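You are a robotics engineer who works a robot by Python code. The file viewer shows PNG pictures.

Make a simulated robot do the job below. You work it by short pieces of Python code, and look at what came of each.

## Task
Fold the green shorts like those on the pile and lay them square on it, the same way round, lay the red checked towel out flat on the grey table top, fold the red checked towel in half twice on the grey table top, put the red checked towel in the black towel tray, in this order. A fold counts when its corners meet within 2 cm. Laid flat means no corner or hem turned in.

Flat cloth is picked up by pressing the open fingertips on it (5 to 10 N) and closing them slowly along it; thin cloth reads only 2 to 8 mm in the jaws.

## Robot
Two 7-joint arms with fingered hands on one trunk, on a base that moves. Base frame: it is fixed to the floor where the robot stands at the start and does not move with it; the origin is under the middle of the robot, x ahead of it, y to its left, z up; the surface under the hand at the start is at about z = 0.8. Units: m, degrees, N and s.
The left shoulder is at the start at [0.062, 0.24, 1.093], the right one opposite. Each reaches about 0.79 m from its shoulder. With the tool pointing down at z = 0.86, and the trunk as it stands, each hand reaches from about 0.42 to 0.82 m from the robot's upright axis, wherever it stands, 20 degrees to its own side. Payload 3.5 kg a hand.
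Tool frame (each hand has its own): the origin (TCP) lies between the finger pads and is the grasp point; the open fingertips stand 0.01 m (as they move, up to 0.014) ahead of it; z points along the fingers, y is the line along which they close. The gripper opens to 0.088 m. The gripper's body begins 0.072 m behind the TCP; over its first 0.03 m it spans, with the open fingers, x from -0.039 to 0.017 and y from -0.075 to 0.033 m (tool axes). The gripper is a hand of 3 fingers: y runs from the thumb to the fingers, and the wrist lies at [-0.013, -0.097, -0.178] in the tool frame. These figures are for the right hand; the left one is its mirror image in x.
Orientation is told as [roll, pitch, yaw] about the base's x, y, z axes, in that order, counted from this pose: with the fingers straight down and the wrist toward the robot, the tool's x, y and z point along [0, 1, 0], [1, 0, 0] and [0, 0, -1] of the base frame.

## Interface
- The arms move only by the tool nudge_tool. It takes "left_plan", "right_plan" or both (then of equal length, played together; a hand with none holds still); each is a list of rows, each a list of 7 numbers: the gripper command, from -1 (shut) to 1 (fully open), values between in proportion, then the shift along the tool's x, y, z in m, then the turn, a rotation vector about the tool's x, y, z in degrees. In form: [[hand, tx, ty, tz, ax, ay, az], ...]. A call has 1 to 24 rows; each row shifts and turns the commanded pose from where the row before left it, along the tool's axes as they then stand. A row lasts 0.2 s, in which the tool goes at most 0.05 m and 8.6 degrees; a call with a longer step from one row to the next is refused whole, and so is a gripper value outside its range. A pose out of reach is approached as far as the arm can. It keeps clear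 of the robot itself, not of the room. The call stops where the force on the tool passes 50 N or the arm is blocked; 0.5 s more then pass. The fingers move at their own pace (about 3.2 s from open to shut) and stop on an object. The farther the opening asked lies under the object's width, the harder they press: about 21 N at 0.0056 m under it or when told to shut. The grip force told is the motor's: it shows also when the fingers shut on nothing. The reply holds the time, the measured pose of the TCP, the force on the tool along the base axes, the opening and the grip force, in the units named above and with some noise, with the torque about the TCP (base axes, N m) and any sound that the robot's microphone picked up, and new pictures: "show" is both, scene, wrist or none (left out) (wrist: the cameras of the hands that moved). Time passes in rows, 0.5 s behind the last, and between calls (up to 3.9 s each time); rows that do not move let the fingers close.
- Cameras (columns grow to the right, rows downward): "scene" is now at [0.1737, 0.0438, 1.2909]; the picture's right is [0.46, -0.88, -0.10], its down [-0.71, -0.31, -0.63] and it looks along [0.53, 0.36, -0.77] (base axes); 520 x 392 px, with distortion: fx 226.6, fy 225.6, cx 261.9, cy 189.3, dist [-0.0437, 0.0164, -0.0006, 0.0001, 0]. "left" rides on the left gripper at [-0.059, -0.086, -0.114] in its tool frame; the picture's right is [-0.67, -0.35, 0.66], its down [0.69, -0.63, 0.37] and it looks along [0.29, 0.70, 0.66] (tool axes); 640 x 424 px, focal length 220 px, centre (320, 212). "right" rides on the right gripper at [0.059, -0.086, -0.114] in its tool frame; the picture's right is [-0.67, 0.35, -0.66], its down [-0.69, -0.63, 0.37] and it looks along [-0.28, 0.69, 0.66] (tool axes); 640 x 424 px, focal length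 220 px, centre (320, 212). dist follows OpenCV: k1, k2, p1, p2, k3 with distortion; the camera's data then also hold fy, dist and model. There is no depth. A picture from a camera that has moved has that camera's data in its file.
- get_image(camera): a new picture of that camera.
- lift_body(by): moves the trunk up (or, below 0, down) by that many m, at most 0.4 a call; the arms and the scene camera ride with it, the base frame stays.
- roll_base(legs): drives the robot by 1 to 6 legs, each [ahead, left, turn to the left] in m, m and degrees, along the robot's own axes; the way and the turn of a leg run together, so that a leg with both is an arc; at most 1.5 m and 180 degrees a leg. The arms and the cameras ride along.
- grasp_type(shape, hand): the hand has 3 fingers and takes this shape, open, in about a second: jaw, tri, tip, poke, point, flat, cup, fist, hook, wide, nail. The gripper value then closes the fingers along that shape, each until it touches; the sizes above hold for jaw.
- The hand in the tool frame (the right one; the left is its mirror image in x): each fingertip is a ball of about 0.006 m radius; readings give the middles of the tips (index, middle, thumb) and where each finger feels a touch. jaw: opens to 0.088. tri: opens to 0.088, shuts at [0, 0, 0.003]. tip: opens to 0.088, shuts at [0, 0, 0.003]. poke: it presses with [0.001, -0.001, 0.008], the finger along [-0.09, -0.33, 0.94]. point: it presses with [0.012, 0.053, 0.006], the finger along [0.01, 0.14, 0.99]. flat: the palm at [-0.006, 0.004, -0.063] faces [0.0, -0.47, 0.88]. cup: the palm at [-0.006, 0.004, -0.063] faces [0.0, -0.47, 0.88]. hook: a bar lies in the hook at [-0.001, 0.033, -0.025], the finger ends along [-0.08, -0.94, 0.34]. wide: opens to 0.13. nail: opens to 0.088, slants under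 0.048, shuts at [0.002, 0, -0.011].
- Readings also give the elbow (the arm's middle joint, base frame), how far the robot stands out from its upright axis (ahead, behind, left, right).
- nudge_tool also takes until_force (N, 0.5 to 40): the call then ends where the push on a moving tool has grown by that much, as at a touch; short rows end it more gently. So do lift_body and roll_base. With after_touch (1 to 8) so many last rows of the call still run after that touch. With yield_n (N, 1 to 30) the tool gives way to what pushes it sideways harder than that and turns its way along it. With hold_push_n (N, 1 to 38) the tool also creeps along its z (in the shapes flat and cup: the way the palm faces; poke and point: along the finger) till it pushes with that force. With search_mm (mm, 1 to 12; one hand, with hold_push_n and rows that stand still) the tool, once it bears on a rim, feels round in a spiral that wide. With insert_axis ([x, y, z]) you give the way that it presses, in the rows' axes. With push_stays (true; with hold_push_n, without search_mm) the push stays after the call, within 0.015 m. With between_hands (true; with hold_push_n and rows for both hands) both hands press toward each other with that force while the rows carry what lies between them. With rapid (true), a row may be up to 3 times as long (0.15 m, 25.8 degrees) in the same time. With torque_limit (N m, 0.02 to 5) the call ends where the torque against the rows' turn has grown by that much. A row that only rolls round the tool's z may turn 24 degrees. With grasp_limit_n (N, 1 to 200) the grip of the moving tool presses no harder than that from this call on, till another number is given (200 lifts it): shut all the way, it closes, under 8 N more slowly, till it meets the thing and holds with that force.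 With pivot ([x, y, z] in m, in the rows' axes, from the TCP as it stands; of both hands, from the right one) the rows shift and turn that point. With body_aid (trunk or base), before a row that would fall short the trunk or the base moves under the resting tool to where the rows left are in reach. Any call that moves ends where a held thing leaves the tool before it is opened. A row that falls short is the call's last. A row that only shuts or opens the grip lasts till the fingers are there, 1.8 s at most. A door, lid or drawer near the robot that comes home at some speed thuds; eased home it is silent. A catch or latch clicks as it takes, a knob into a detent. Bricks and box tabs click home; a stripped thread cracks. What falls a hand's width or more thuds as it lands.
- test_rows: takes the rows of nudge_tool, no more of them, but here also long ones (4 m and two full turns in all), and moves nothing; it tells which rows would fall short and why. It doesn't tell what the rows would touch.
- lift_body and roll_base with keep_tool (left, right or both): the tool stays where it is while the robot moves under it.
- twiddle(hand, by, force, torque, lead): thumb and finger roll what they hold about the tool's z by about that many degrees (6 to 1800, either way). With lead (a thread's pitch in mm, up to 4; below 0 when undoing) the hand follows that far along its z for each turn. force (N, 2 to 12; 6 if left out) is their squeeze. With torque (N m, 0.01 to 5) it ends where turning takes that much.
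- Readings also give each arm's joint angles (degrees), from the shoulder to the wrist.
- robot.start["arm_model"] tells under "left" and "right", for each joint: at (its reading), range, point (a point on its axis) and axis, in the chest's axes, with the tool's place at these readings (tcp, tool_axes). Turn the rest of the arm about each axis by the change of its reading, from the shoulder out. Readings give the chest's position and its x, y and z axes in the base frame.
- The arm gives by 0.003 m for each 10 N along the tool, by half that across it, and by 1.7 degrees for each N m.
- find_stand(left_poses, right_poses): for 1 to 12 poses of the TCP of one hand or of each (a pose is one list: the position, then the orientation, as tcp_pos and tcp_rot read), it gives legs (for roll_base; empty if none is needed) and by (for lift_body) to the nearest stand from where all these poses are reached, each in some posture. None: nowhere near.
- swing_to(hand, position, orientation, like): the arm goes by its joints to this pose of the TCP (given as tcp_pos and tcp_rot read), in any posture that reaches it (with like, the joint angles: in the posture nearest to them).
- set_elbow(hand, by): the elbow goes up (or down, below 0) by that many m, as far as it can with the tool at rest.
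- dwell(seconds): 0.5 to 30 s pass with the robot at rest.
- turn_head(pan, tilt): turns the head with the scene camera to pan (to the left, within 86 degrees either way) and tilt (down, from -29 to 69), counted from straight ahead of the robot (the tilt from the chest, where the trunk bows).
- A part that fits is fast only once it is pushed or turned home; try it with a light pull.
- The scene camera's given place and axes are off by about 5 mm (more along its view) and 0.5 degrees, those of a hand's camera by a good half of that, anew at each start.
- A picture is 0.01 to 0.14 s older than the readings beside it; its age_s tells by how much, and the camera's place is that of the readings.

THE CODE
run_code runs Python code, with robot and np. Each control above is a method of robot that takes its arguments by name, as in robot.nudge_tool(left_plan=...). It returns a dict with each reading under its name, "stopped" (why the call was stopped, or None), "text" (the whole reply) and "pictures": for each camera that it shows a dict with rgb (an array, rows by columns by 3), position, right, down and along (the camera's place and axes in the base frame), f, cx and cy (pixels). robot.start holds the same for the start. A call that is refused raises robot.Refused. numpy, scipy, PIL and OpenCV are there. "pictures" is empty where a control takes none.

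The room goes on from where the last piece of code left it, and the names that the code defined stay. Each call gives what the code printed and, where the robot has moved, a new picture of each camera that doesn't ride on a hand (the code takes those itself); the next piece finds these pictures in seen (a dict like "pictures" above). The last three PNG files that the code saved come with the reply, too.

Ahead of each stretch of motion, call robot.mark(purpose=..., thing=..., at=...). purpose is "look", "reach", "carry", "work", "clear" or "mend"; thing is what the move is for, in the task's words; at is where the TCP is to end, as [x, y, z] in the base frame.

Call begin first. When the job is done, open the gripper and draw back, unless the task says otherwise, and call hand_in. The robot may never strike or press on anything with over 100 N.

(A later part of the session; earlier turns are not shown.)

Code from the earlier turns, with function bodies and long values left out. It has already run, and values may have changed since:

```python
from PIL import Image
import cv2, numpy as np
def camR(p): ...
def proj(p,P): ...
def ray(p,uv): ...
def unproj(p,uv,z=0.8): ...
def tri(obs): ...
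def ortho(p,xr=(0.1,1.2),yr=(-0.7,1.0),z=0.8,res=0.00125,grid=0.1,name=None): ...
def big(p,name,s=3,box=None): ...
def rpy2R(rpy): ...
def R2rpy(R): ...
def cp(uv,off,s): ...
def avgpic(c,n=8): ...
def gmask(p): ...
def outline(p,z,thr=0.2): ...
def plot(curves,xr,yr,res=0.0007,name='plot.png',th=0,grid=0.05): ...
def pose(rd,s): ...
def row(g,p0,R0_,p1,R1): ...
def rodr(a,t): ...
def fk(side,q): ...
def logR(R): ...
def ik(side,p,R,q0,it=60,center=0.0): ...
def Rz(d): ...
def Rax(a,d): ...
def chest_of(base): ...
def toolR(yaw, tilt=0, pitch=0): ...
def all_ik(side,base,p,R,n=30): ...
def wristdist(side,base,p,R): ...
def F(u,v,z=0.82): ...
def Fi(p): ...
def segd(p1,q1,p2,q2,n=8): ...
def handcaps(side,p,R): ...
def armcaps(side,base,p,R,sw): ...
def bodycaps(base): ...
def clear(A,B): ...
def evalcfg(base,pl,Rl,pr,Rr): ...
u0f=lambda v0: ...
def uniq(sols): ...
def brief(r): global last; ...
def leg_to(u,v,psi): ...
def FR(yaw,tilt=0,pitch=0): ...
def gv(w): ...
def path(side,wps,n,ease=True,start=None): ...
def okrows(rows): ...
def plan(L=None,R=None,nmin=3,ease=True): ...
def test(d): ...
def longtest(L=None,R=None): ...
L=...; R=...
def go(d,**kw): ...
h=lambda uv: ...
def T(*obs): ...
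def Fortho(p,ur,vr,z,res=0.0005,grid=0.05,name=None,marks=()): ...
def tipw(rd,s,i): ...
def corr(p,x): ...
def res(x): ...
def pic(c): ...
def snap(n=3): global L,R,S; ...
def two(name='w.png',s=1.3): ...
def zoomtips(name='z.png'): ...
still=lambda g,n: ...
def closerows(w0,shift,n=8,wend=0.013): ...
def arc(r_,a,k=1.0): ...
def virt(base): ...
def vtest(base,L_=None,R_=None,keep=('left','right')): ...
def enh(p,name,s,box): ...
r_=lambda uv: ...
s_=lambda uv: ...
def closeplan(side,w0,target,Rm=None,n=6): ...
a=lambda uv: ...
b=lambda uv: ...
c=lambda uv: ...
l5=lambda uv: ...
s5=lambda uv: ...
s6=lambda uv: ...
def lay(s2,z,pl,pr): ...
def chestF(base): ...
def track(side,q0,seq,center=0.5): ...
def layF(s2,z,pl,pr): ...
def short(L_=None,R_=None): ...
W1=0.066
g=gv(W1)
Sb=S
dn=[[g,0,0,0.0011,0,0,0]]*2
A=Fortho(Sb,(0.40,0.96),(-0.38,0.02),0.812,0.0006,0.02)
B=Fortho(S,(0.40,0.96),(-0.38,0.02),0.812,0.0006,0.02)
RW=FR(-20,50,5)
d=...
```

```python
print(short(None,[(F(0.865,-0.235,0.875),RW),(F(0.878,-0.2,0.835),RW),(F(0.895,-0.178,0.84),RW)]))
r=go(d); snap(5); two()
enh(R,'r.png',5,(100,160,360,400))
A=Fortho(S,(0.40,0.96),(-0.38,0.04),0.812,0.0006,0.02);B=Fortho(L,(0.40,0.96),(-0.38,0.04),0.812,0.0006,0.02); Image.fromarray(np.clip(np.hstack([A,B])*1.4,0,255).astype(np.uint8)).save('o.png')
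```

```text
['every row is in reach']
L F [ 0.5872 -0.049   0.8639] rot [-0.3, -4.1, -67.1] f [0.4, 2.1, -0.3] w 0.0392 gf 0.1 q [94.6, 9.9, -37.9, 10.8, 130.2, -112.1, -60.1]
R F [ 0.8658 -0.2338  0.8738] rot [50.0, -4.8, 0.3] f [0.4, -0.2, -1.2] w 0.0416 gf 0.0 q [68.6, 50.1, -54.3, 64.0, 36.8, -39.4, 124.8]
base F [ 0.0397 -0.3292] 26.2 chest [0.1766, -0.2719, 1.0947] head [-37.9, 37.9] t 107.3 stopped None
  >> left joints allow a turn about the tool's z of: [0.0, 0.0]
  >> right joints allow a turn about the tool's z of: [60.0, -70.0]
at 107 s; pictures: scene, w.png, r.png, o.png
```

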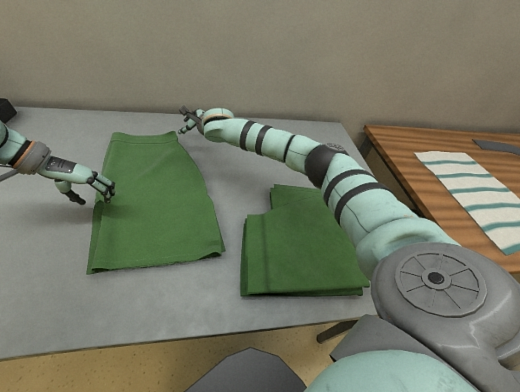

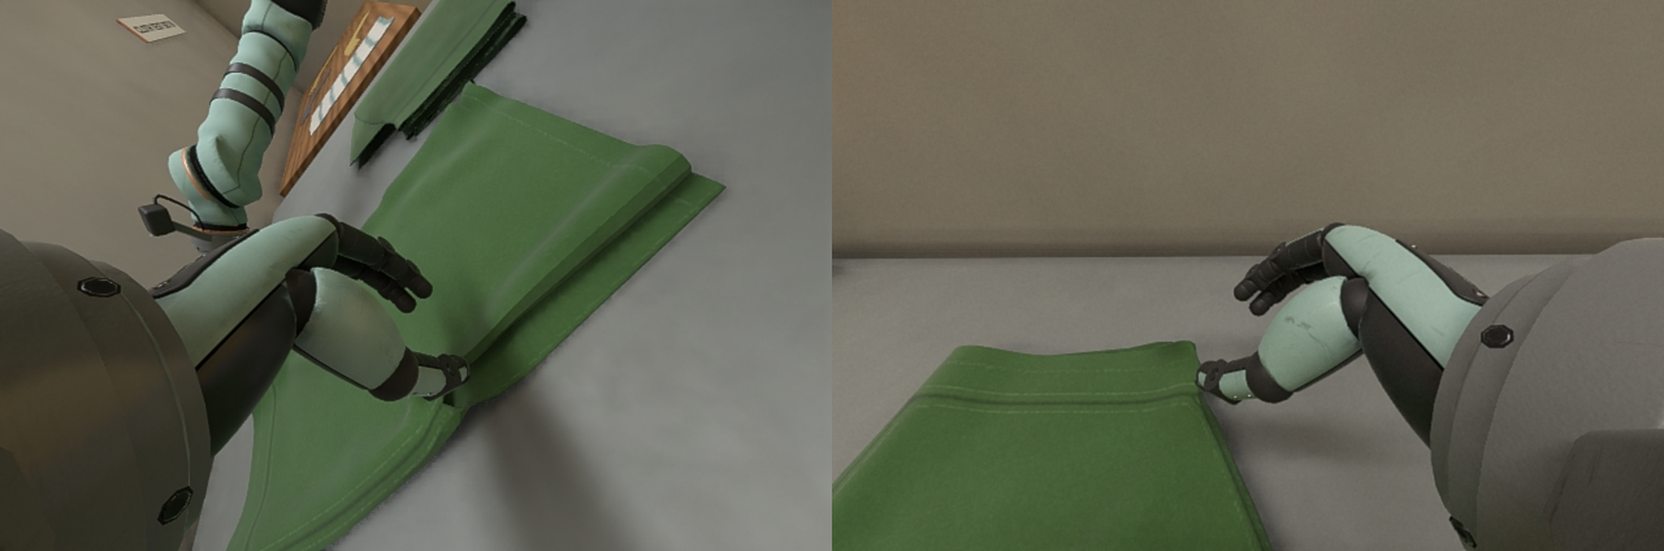

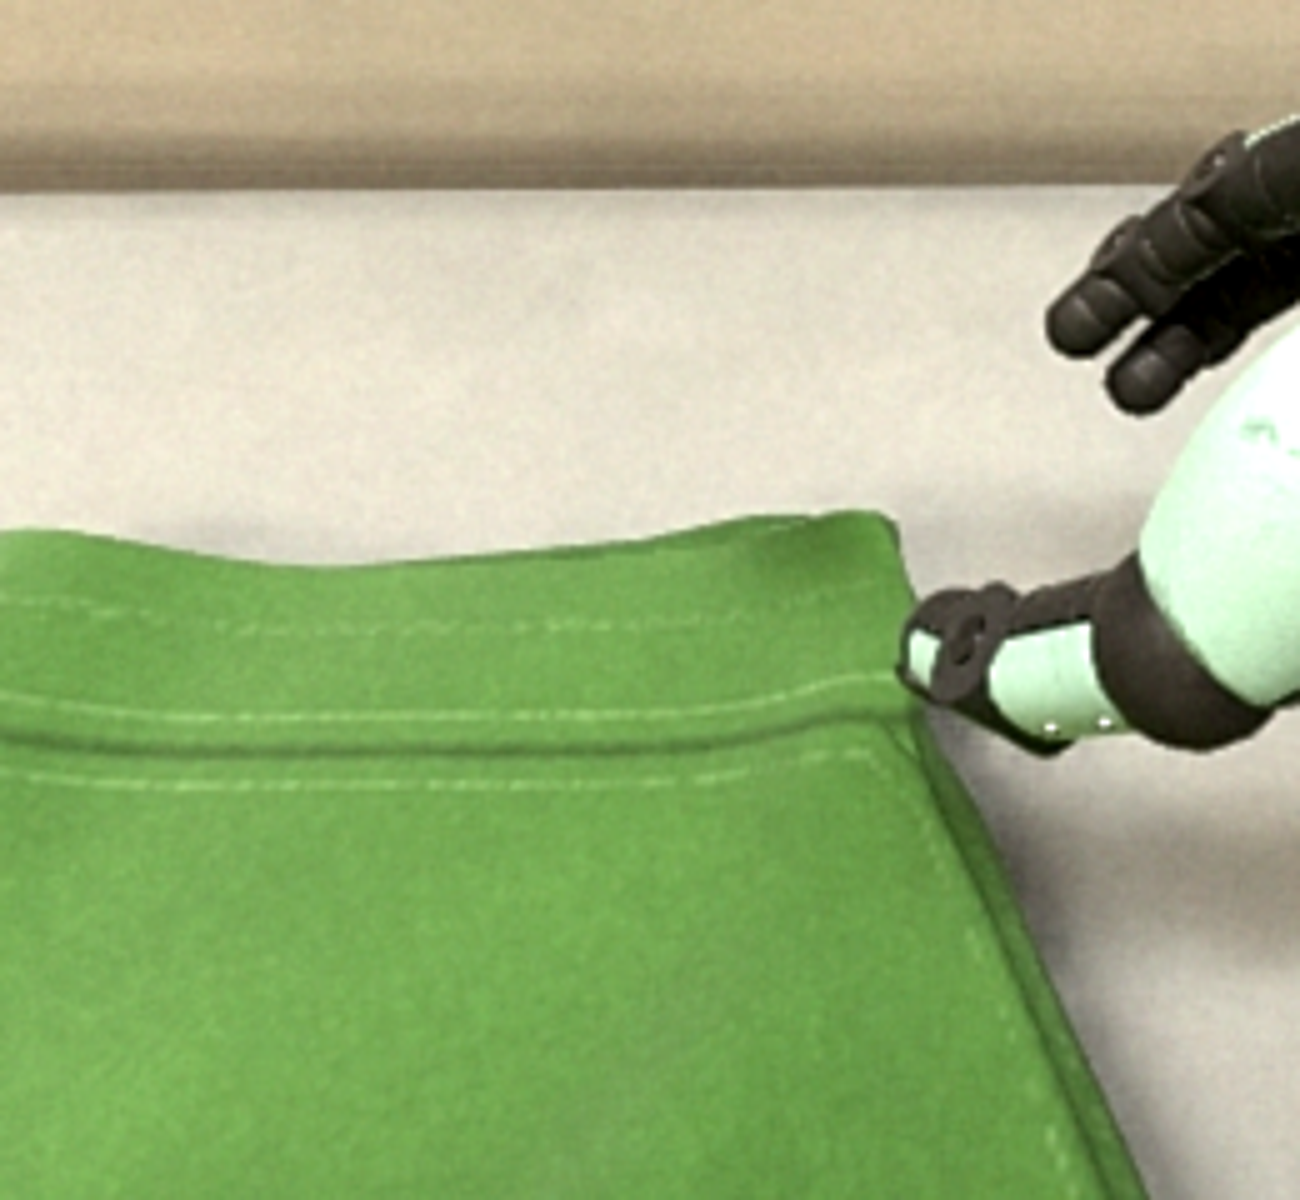

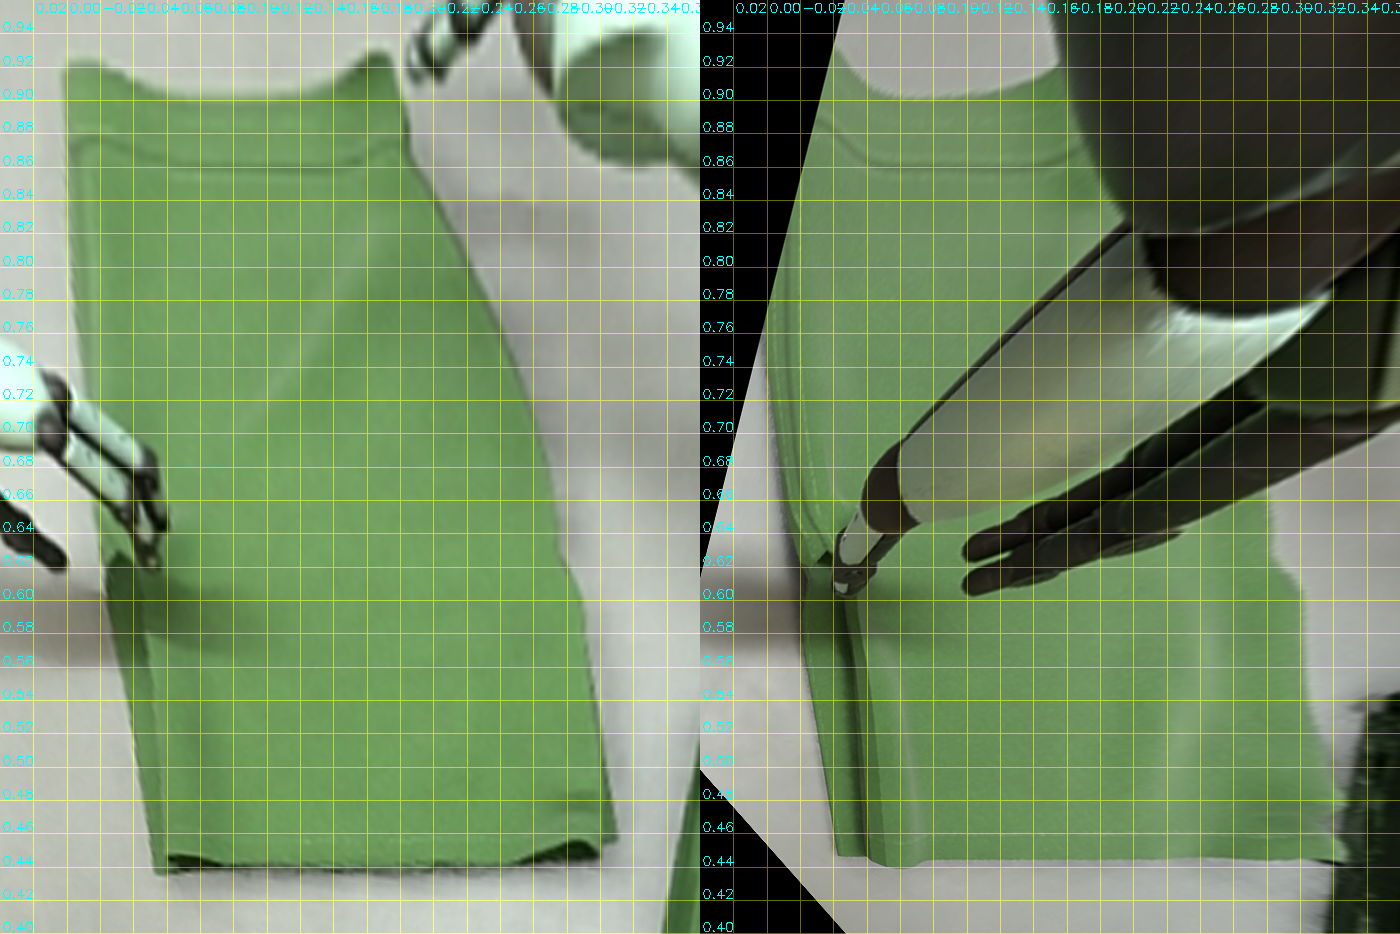

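```python
def Sfrom(u,v,z=0.812): return (S,proj(S,F(u,v,z)))
c1,e=T((R,cp((875,513),(100,160),5)),Sfrom(0.928,-0.188)); print('corner',c1,e)
c2,e=T((R,cp((875,718),(100,160),5)),Sfrom(0.872,-0.193)); print('seam',c2,e)
tgt=c1+[-0.010,0.008,-0.014]; print(tgt)
d=plan(L=[(0.6,F(0.585,-0.060,0.84),FR(-65,0,4),gv(0.04)),(1,F(0.585,-0.060,0.8178),FR(-65,0,4),gv(0.04))],
       R=[(0.6,F(*(tgt+[-0.002,-0.012,0.022])),RW,gv(0.042)),(1,F(*tgt),RW,gv(0.042))],nmin=8); test(d)
```

```text
corner [ 0.8923 -0.1949  0.8355] [0.0013, 0.0013]
seam [ 0.8618 -0.1967  0.8186] [0.0022, 0.0022]
[ 0.8823 -0.1869  0.8215]
8 rows: ['every row is in reach']
at 107 s; pictures: scene
```

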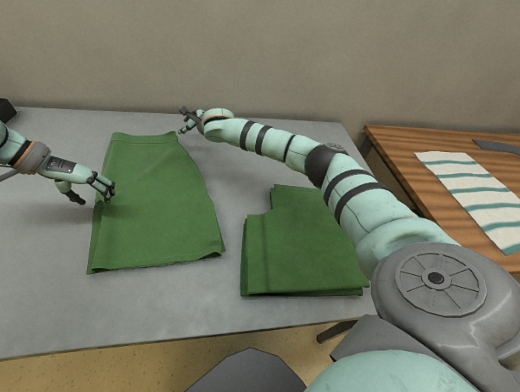

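```python
tgt=np.array([0.882,-0.191,0.828])
d=plan(L=[(0.6,F(0.585,-0.060,0.84),FR(-65,0,4),gv(0.04)),(1,F(0.585,-0.060,0.8178),FR(-65,0,4),gv(0.04))],
       R=[(0.6,F(*(tgt+[-0.002,-0.012,0.022])),RW,gv(0.042)),(1,F(*tgt),RW,gv(0.042))],nmin=8)
r=go(d); snap(2); zoomtips('z1.png')
r=go(dict(left_plan=closeplan('left',0.04,F(0.583,-0.054,0.8175)),right_plan=closeplan('right',0.042,F(0.881,-0.188,0.828))))
snap(3); zoomtips(); big(S,'s.png',5,box=(60,110,260,290))
```

```text
L F [ 0.5833 -0.0599  0.8185] rot [0.1, -4.1, -45.1] f [0.6, 1.2, 0.5] w 0.0392 gf 0.0 q [74.6, 21.9, -41.2, 53.6, 113.3, -85.9, -34.9]
R F [ 0.8822 -0.1918  0.8284] rot [49.9, -5.1, -0.1] f [0.8, -0.4, -1.8] w 0.0416 gf 0.0 q [72.5, 36.0, -55.8, 41.6, 30.6, -28.8, 120.6]
base F [ 0.0397 -0.3292] 26.2 chest [0.1763, -0.2719, 1.0952] head [-37.9, 37.9] t 110.0 stopped None
  >> left joints allow a turn about the tool's z of: [20.0, -170.0]
  >> right joints allow a turn about the tool's z of: [30.0, -40.0]
L F [ 0.5832 -0.0542  0.8172] rot [0.1, -4.1, -45.1] f [0.3, 2.4, -0.2] w 0.0096 gf 21.2 q [74.5, 22.1, -40.8, 52.8, 113.6, -86.3, -35.8]
R F [ 0.8807 -0.1883  0.8275] rot [50.0, -5.1, -0.1] f [1.0, 0.1, -0.5] w 0.0084 gf 20.9 q [72.5, 35.5, -55.6, 41.4, 30.1, -29.0, 121.0]
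base F [ 0.0397 -0.3292] 26.2 chest [0.1763, -0.2719, 1.0952] head [-37.9, 37.9] t 113.2 stopped None
  >> left_mean force: [0.33, 2.42, -0.16]
  >> right_mean force: [0.98, 0.02, -0.52]
  >> left joints allow a turn about the tool's z of: [20.0, -170.0]
  >> right joints allow a turn about the tool's z of: [30.0, -40.0]
at 113 s; pictures: scene, z1.png, z.png, s.png
```

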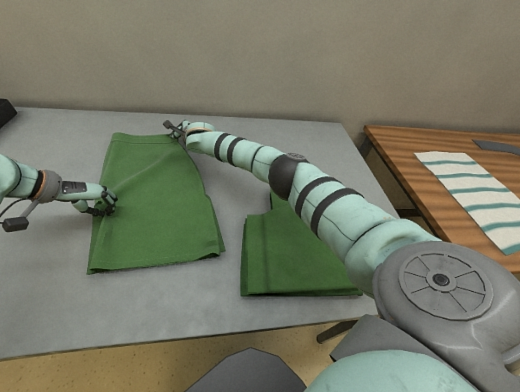

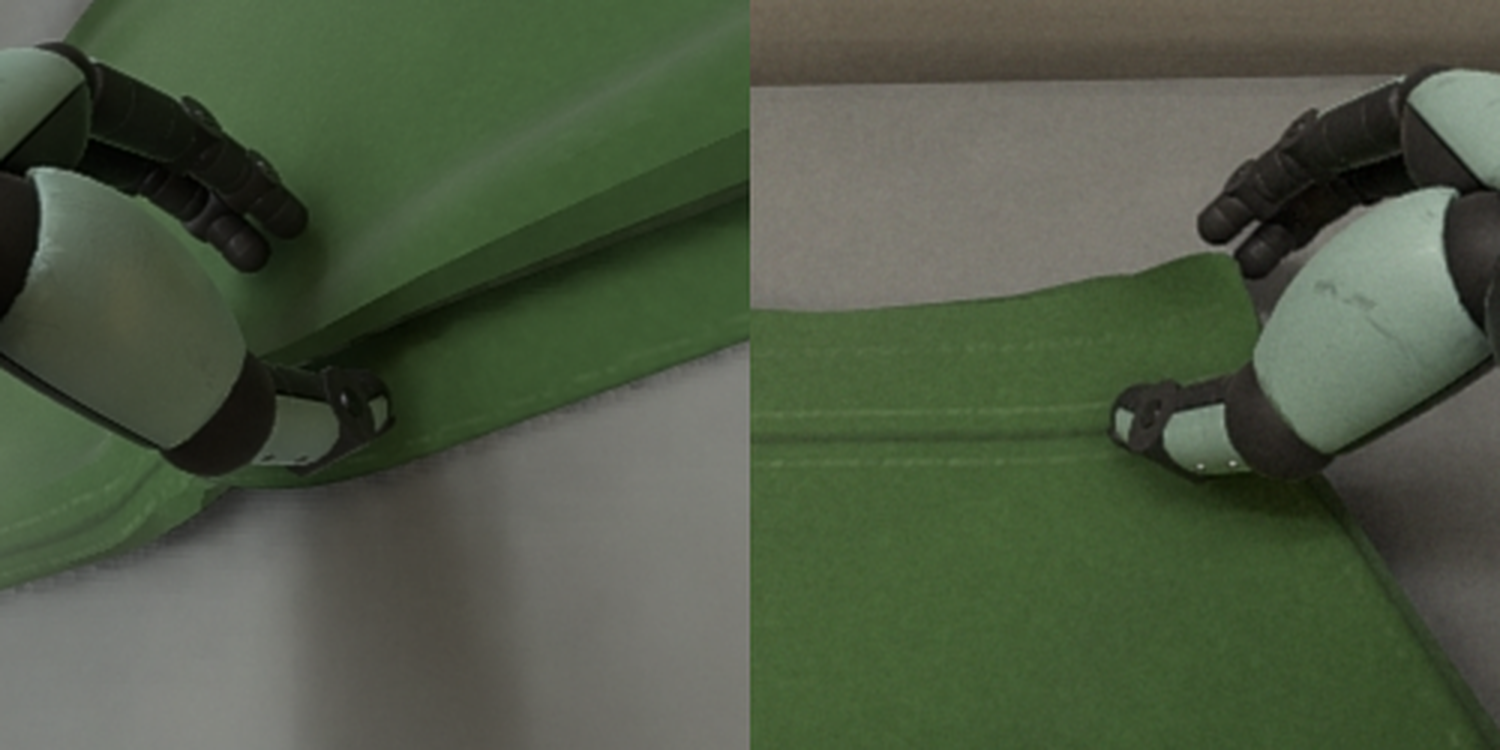

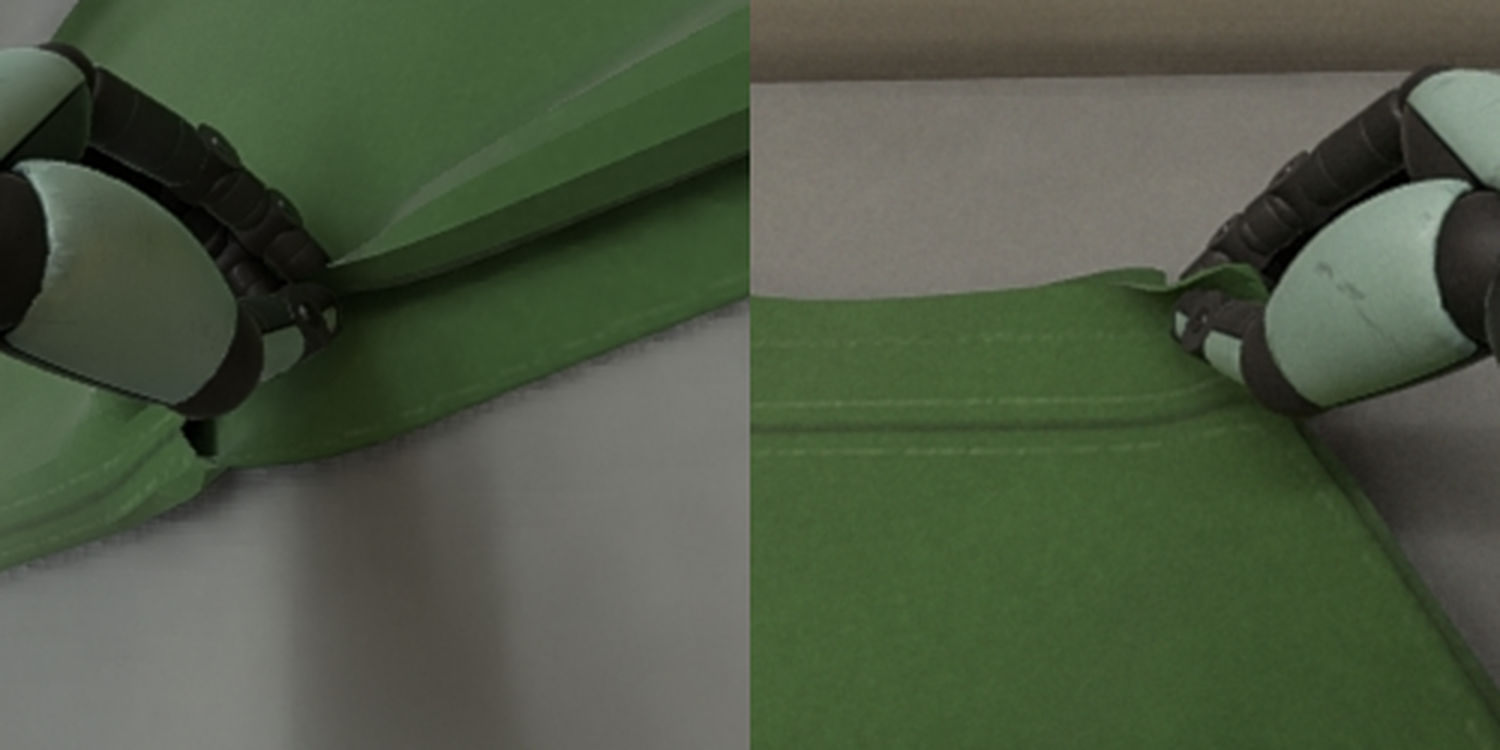

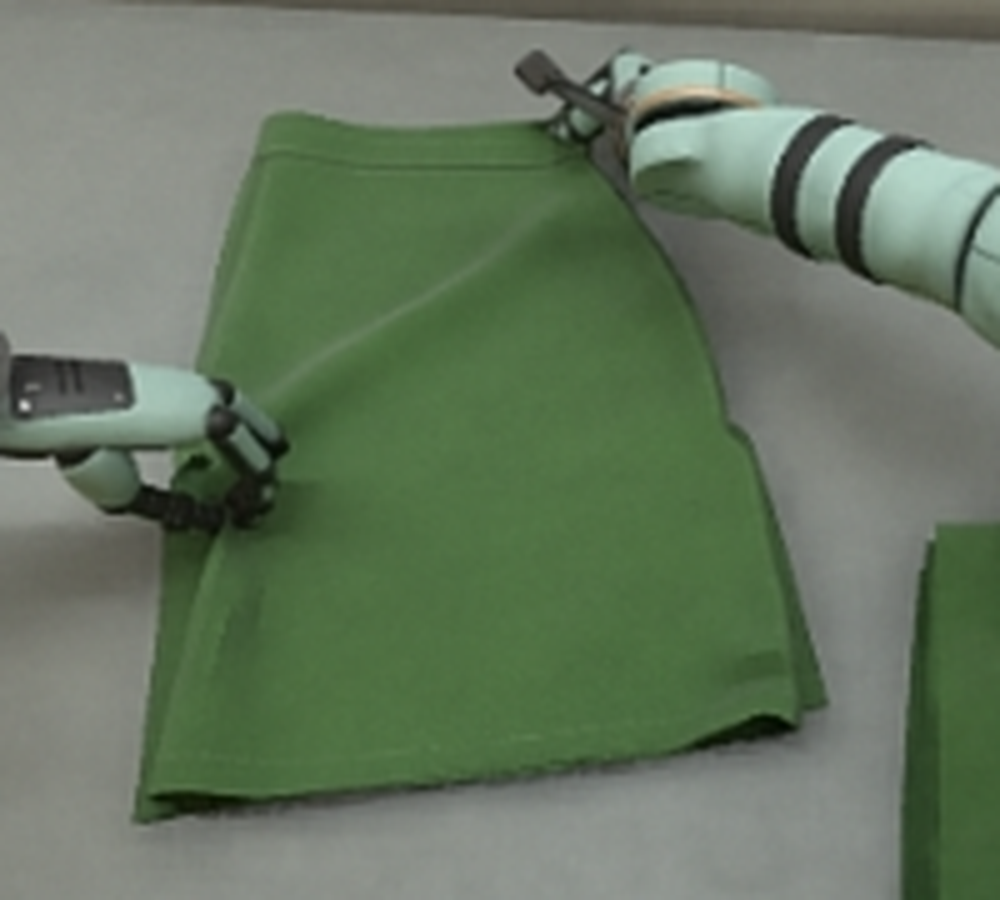

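```python
print('lower corner',[Fi(unproj(R,[(298,240.5)],z)[0]).round(3) for z in (0.81,0.82)])
Sb=S
d=plan(L=[(1,F(0.583,-0.050,0.8195),FR(-62,0,4),-1)],R=[(1,F(0.896,-0.175,0.835),RW,-1)],nmin=6); test(d); r=go(d)
snap(4); zoomtips()
A=Fortho(Sb,(0.40,0.96),(-0.38,0.02),0.812,0.0006,0.02);B=Fortho(S,(0.40,0.96),(-0.38,0.02),0.812,0.0006,0.02); Image.fromarray(np.clip(np.hstack([A,B])*1.4,0,255).astype(np.uint8)).save('o.png')
```

```text
lower corner [array([ 0.913, -0.174,  0.81 ]), array([ 0.902, -0.177,  0.82 ])]
6 rows: ['every row is in reach']
L F [ 0.5829 -0.0498  0.8195] rot [0.1, -3.7, -42.3] f [-2.5, 1.3, -0.7] w 0.004 gf 21.0 q [73.9, 23.4, -41.2, 55.4, 111.9, -84.6, -32.5]
R F [ 0.8979 -0.1739  0.8353] rot [50.0, -5.0, -0.5] f [0.1, -0.9, -2.9] w 0.0062 gf 20.7 q [79.7, 27.4, -59.5, 21.6, 42.7, -20.1, 105.7]
base F [ 0.0397 -0.3292] 26.2 chest [0.1762, -0.2718, 1.0952] head [-37.9, 37.9] t 115.0 stopped None
  >> left joints allow a turn about the tool's z of: [20.0, -170.0]
  >> right joints allow a turn about the tool's z of: [10.0, -20.0]
at 115 s; pictures: scene, z.png, o.png
```

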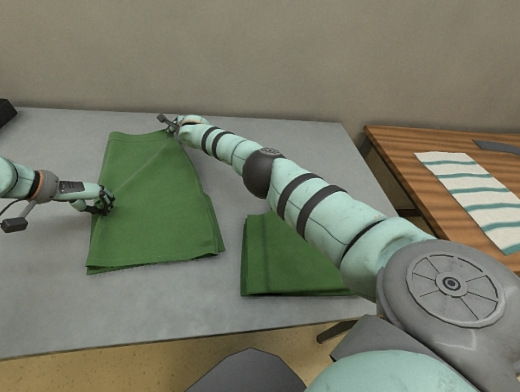

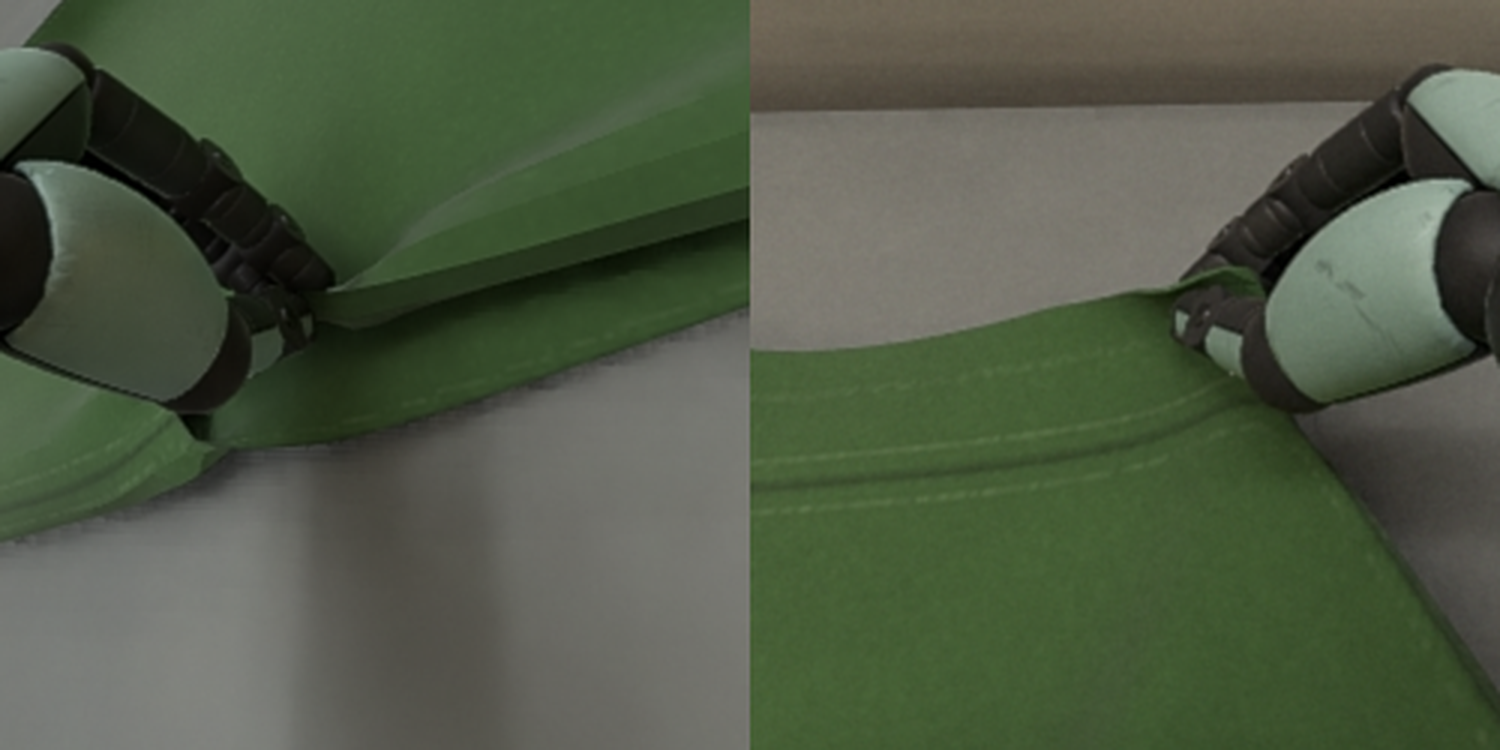

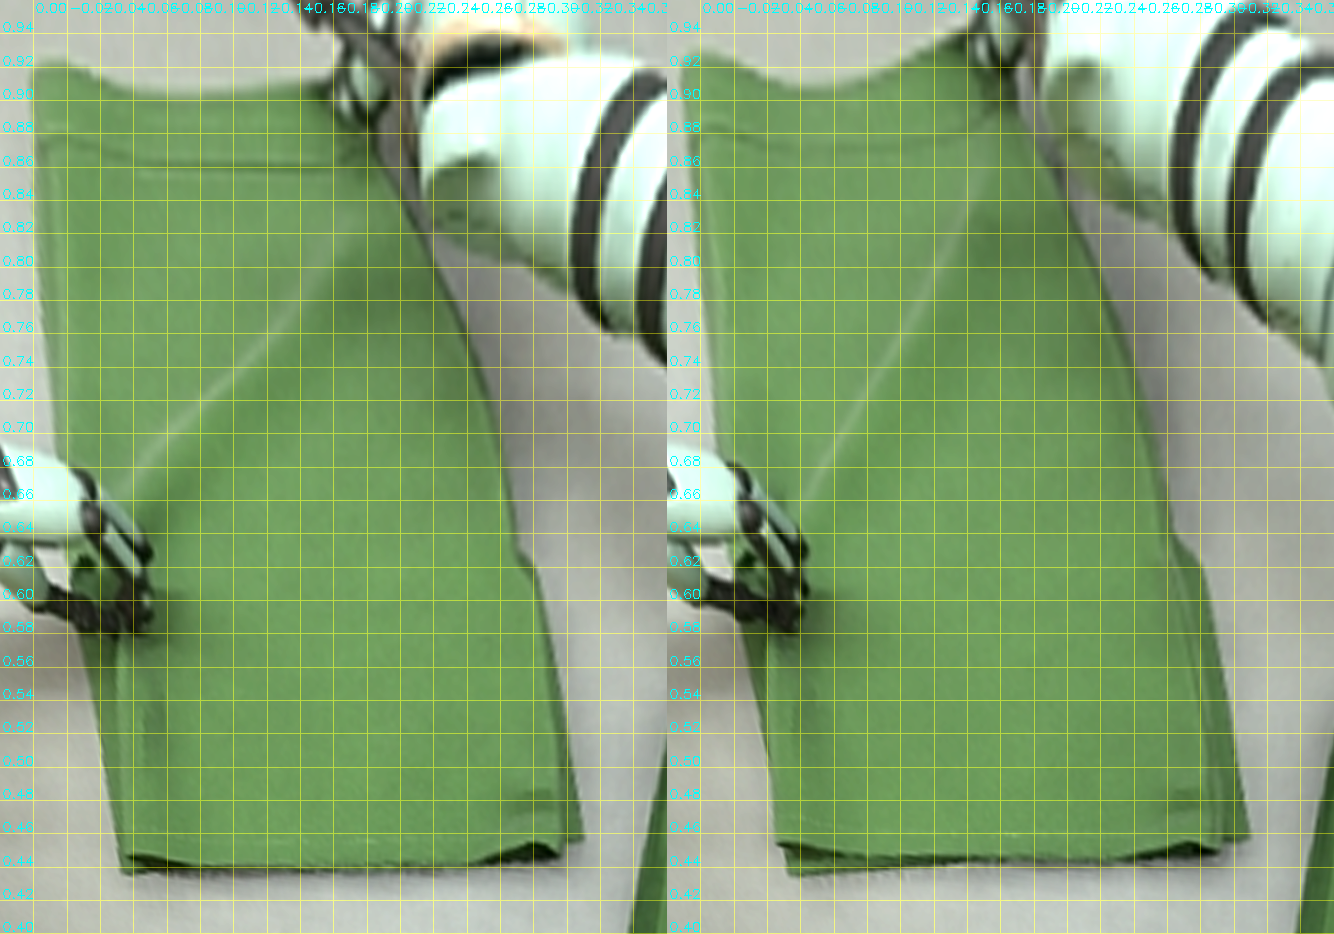

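```python
robot.mark(purpose="reach", thing="green shorts, both ends of the cross-fold line", at=F(0.642,-0.06,0.88).tolist())
g=gv(W1)
d=plan(L=[(0.2,F(0.585,-0.05,0.85),FR(-55,0,3),gv(0.04)),(1,F(0.64,-0.058,0.89),FR(4),g)],R=[(0.25,F(0.88,-0.2,0.875),FR(-18,47,4),gv(0.042)),(1,F(0.655,-0.262,0.89),FR(4),g)],nmin=15)
d={k:still(gv(0.035),1)+v for k,v in d.items()}
test(d); r=go(d); snap(5); two(); Fortho(S,(0.38,0.98),(-0.38,0.06),0.812,0.0005,0.02,'o2.png');
A=Fortho(R,(0.50,0.96),(-0.34,0.04),0.815,0.0005,0.02);B=Fortho(L,(0.50,0.96),(-0.34,0.04),0.815,0.0005,0.02); Image.fromarray(np.clip(np.hstack([A,B])*1.6,0,255).astype(np.uint8)).save('o.png')
```

```text
16 rows: ['every row is in reach']
L F [ 0.6397 -0.0583  0.8904] rot [-0.2, -0.1, 23.7] f [-2.2, 3.0, -0.4] w 0.0642 gf 0.0 q [85.8, 24.3, -55.5, 67.9, 73.0, -79.9, 59.2]
R F [ 0.6534 -0.2634  0.8909] rot [-0.1, 0.0, 23.9] f [0.0, -0.6, -1.8] w 0.0648 gf 0.0 q [84.9, 63.2, -71.8, 108.2, 82.0, -99.8, 120.8]
base F [ 0.0397 -0.3292] 26.2 chest [0.1762, -0.2723, 1.0951] head [-37.9, 37.9] t 120.4 stopped None
  >> left joints allow a turn about the tool's z of: [60.0, -70.0]
  >> right joints allow a turn about the tool's z of: [40.0, -160.0]
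at 120 s; pictures: scene, w.png, o2.png, o.png
```

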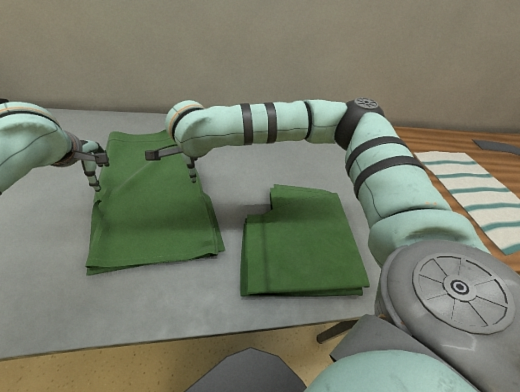

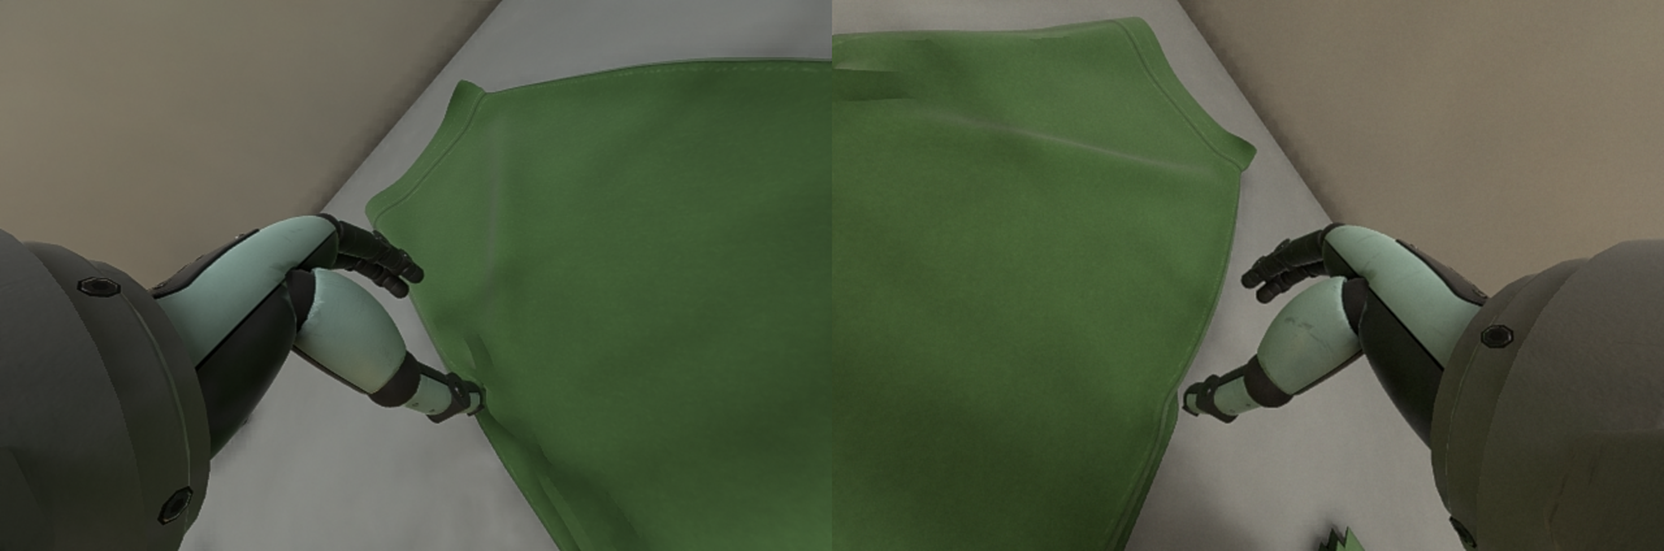

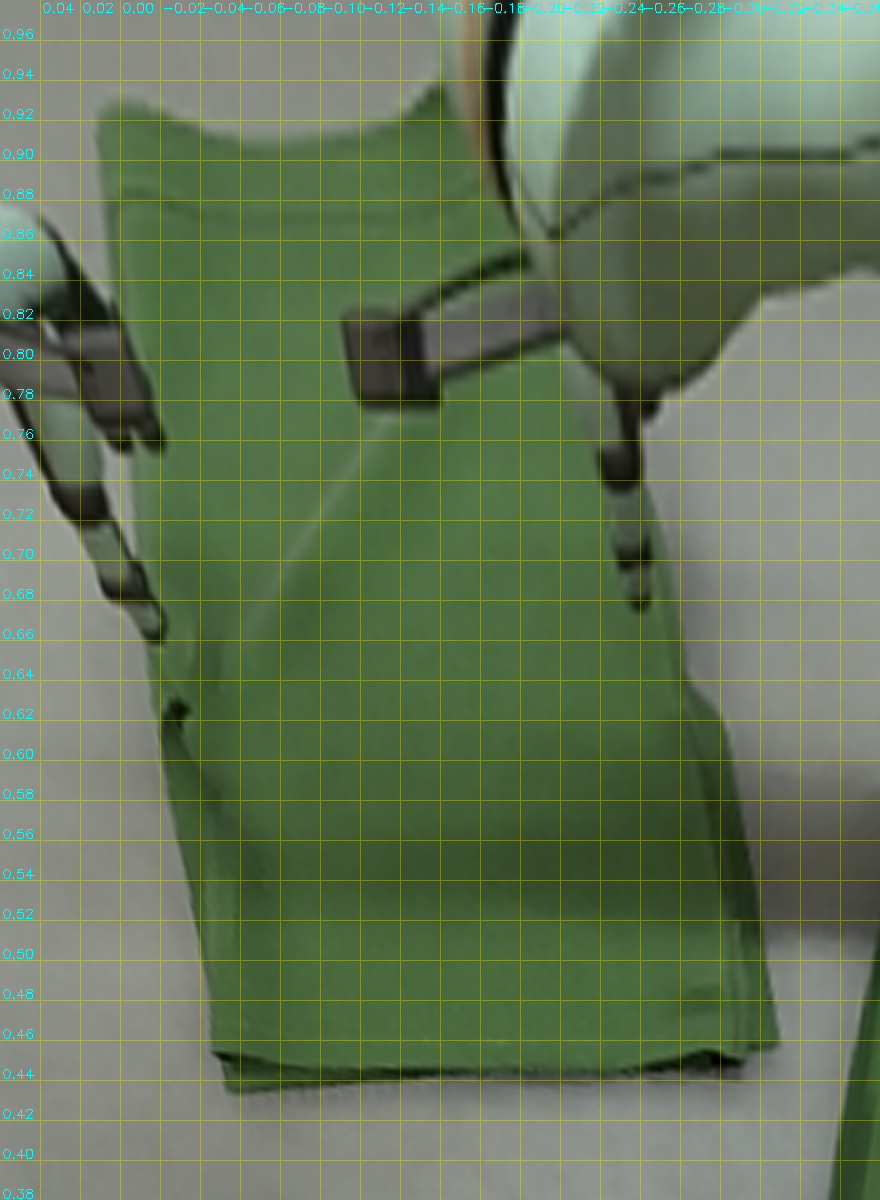

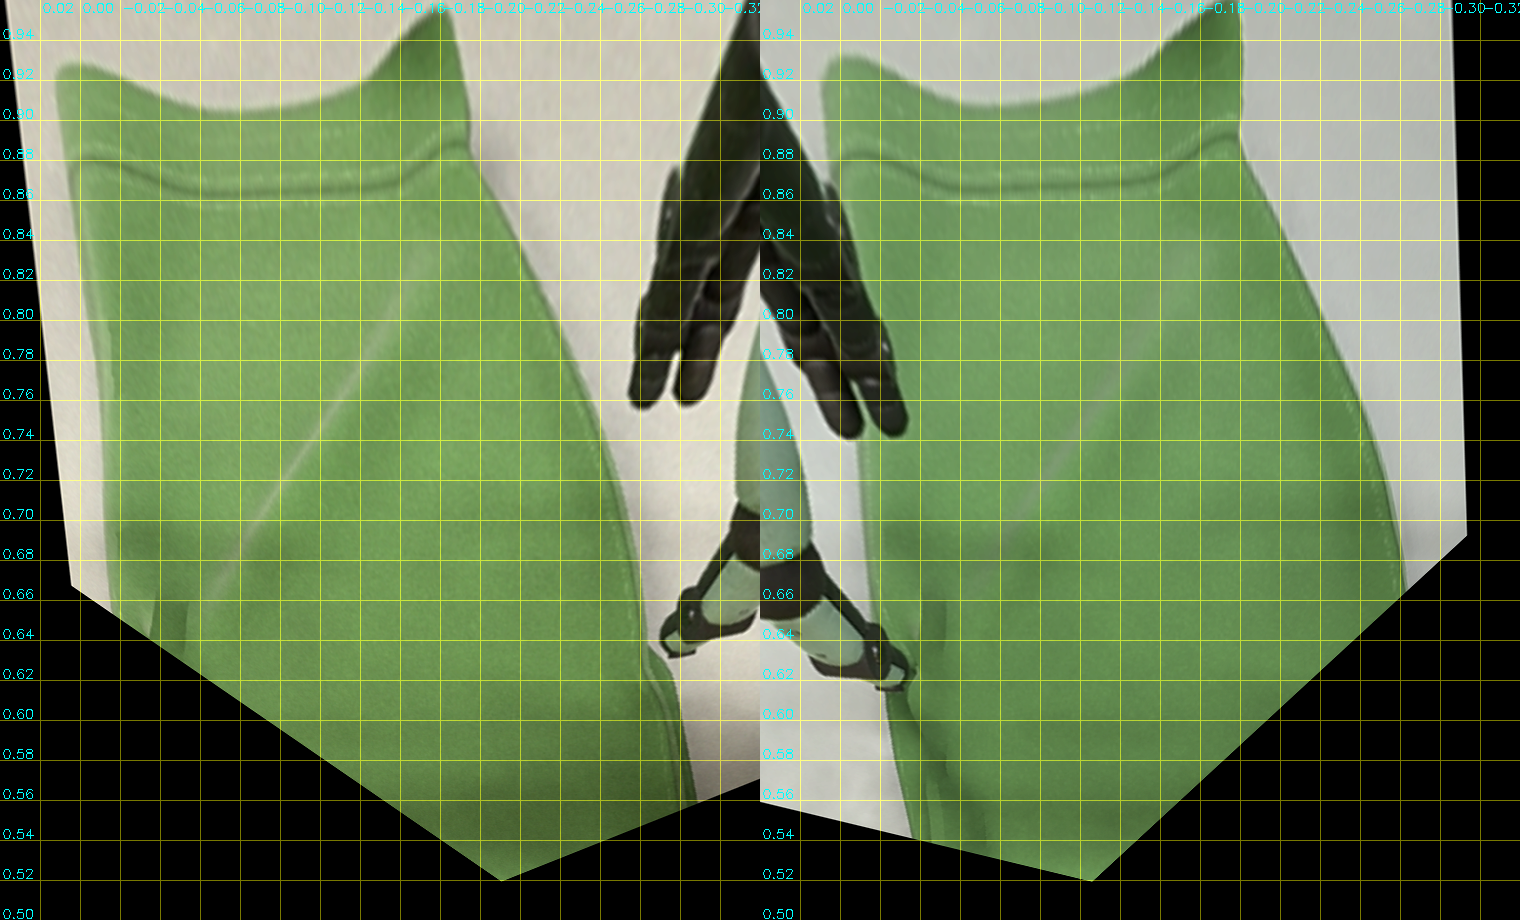

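```python
robot.mark(purpose="mend", thing="green shorts: turn the top leg square by its outer hem corner", at=F(0.463,-0.296,0.818).tolist())
GL=np.array([0.640,-0.050]); GR=np.array([0.651,-0.257])
RH=FR(70,0,4)
d=plan(L=[(0.7,F(*GL,0.83),FR(4),g),(1,F(*GL,0.8135),FR(4),g)],R=[(0.7,F(0.468,-0.297,0.86),RH,gv(0.04)),(1,F(0.464,-0.297,0.8185),RH,gv(0.04))],nmin=14); test(d)
```

```text
14 rows: ['every row is in reach']
at 120 s; pictures: scene
```

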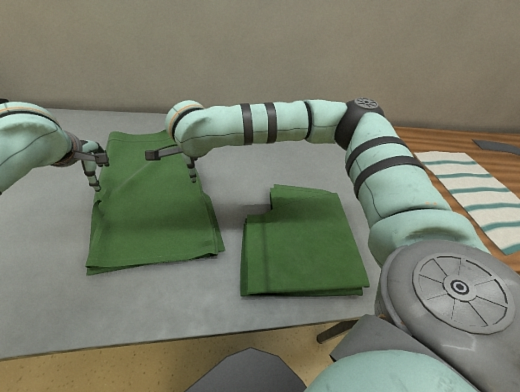

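```python
r=go(d); snap(3); zoomtips(); enh(R,'r.png',4,(60,120,400,400))
```

```text
L F [ 0.6403 -0.0501  0.814 ] rot [-0.2, -0.1, 24.2] f [-1.9, 3.8, 1.9] w 0.0642 gf 0.0 q [79.6, 21.4, -57.8, 62.5, 64.9, -69.8, 55.1]
R F [ 0.464  -0.2977  0.8181] rot [0.2, -3.9, 90.1] f [0.0, -0.4, -1.3] w 0.0398 gf 0.0 q [60.9, 80.3, -71.3, 140.3, 51.1, -50.9, 63.1]
base F [ 0.0397 -0.3292] 26.2 chest [0.1756, -0.2733, 1.0954] head [-37.9, 37.9] t 123.6 stopped None
  >> left joints allow a turn about the tool's z of: [50.0, -60.0]
  >> right joints allow a turn about the tool's z of: [20.0, -20.0]
at 124 s; pictures: scene, z.png, r.png
```

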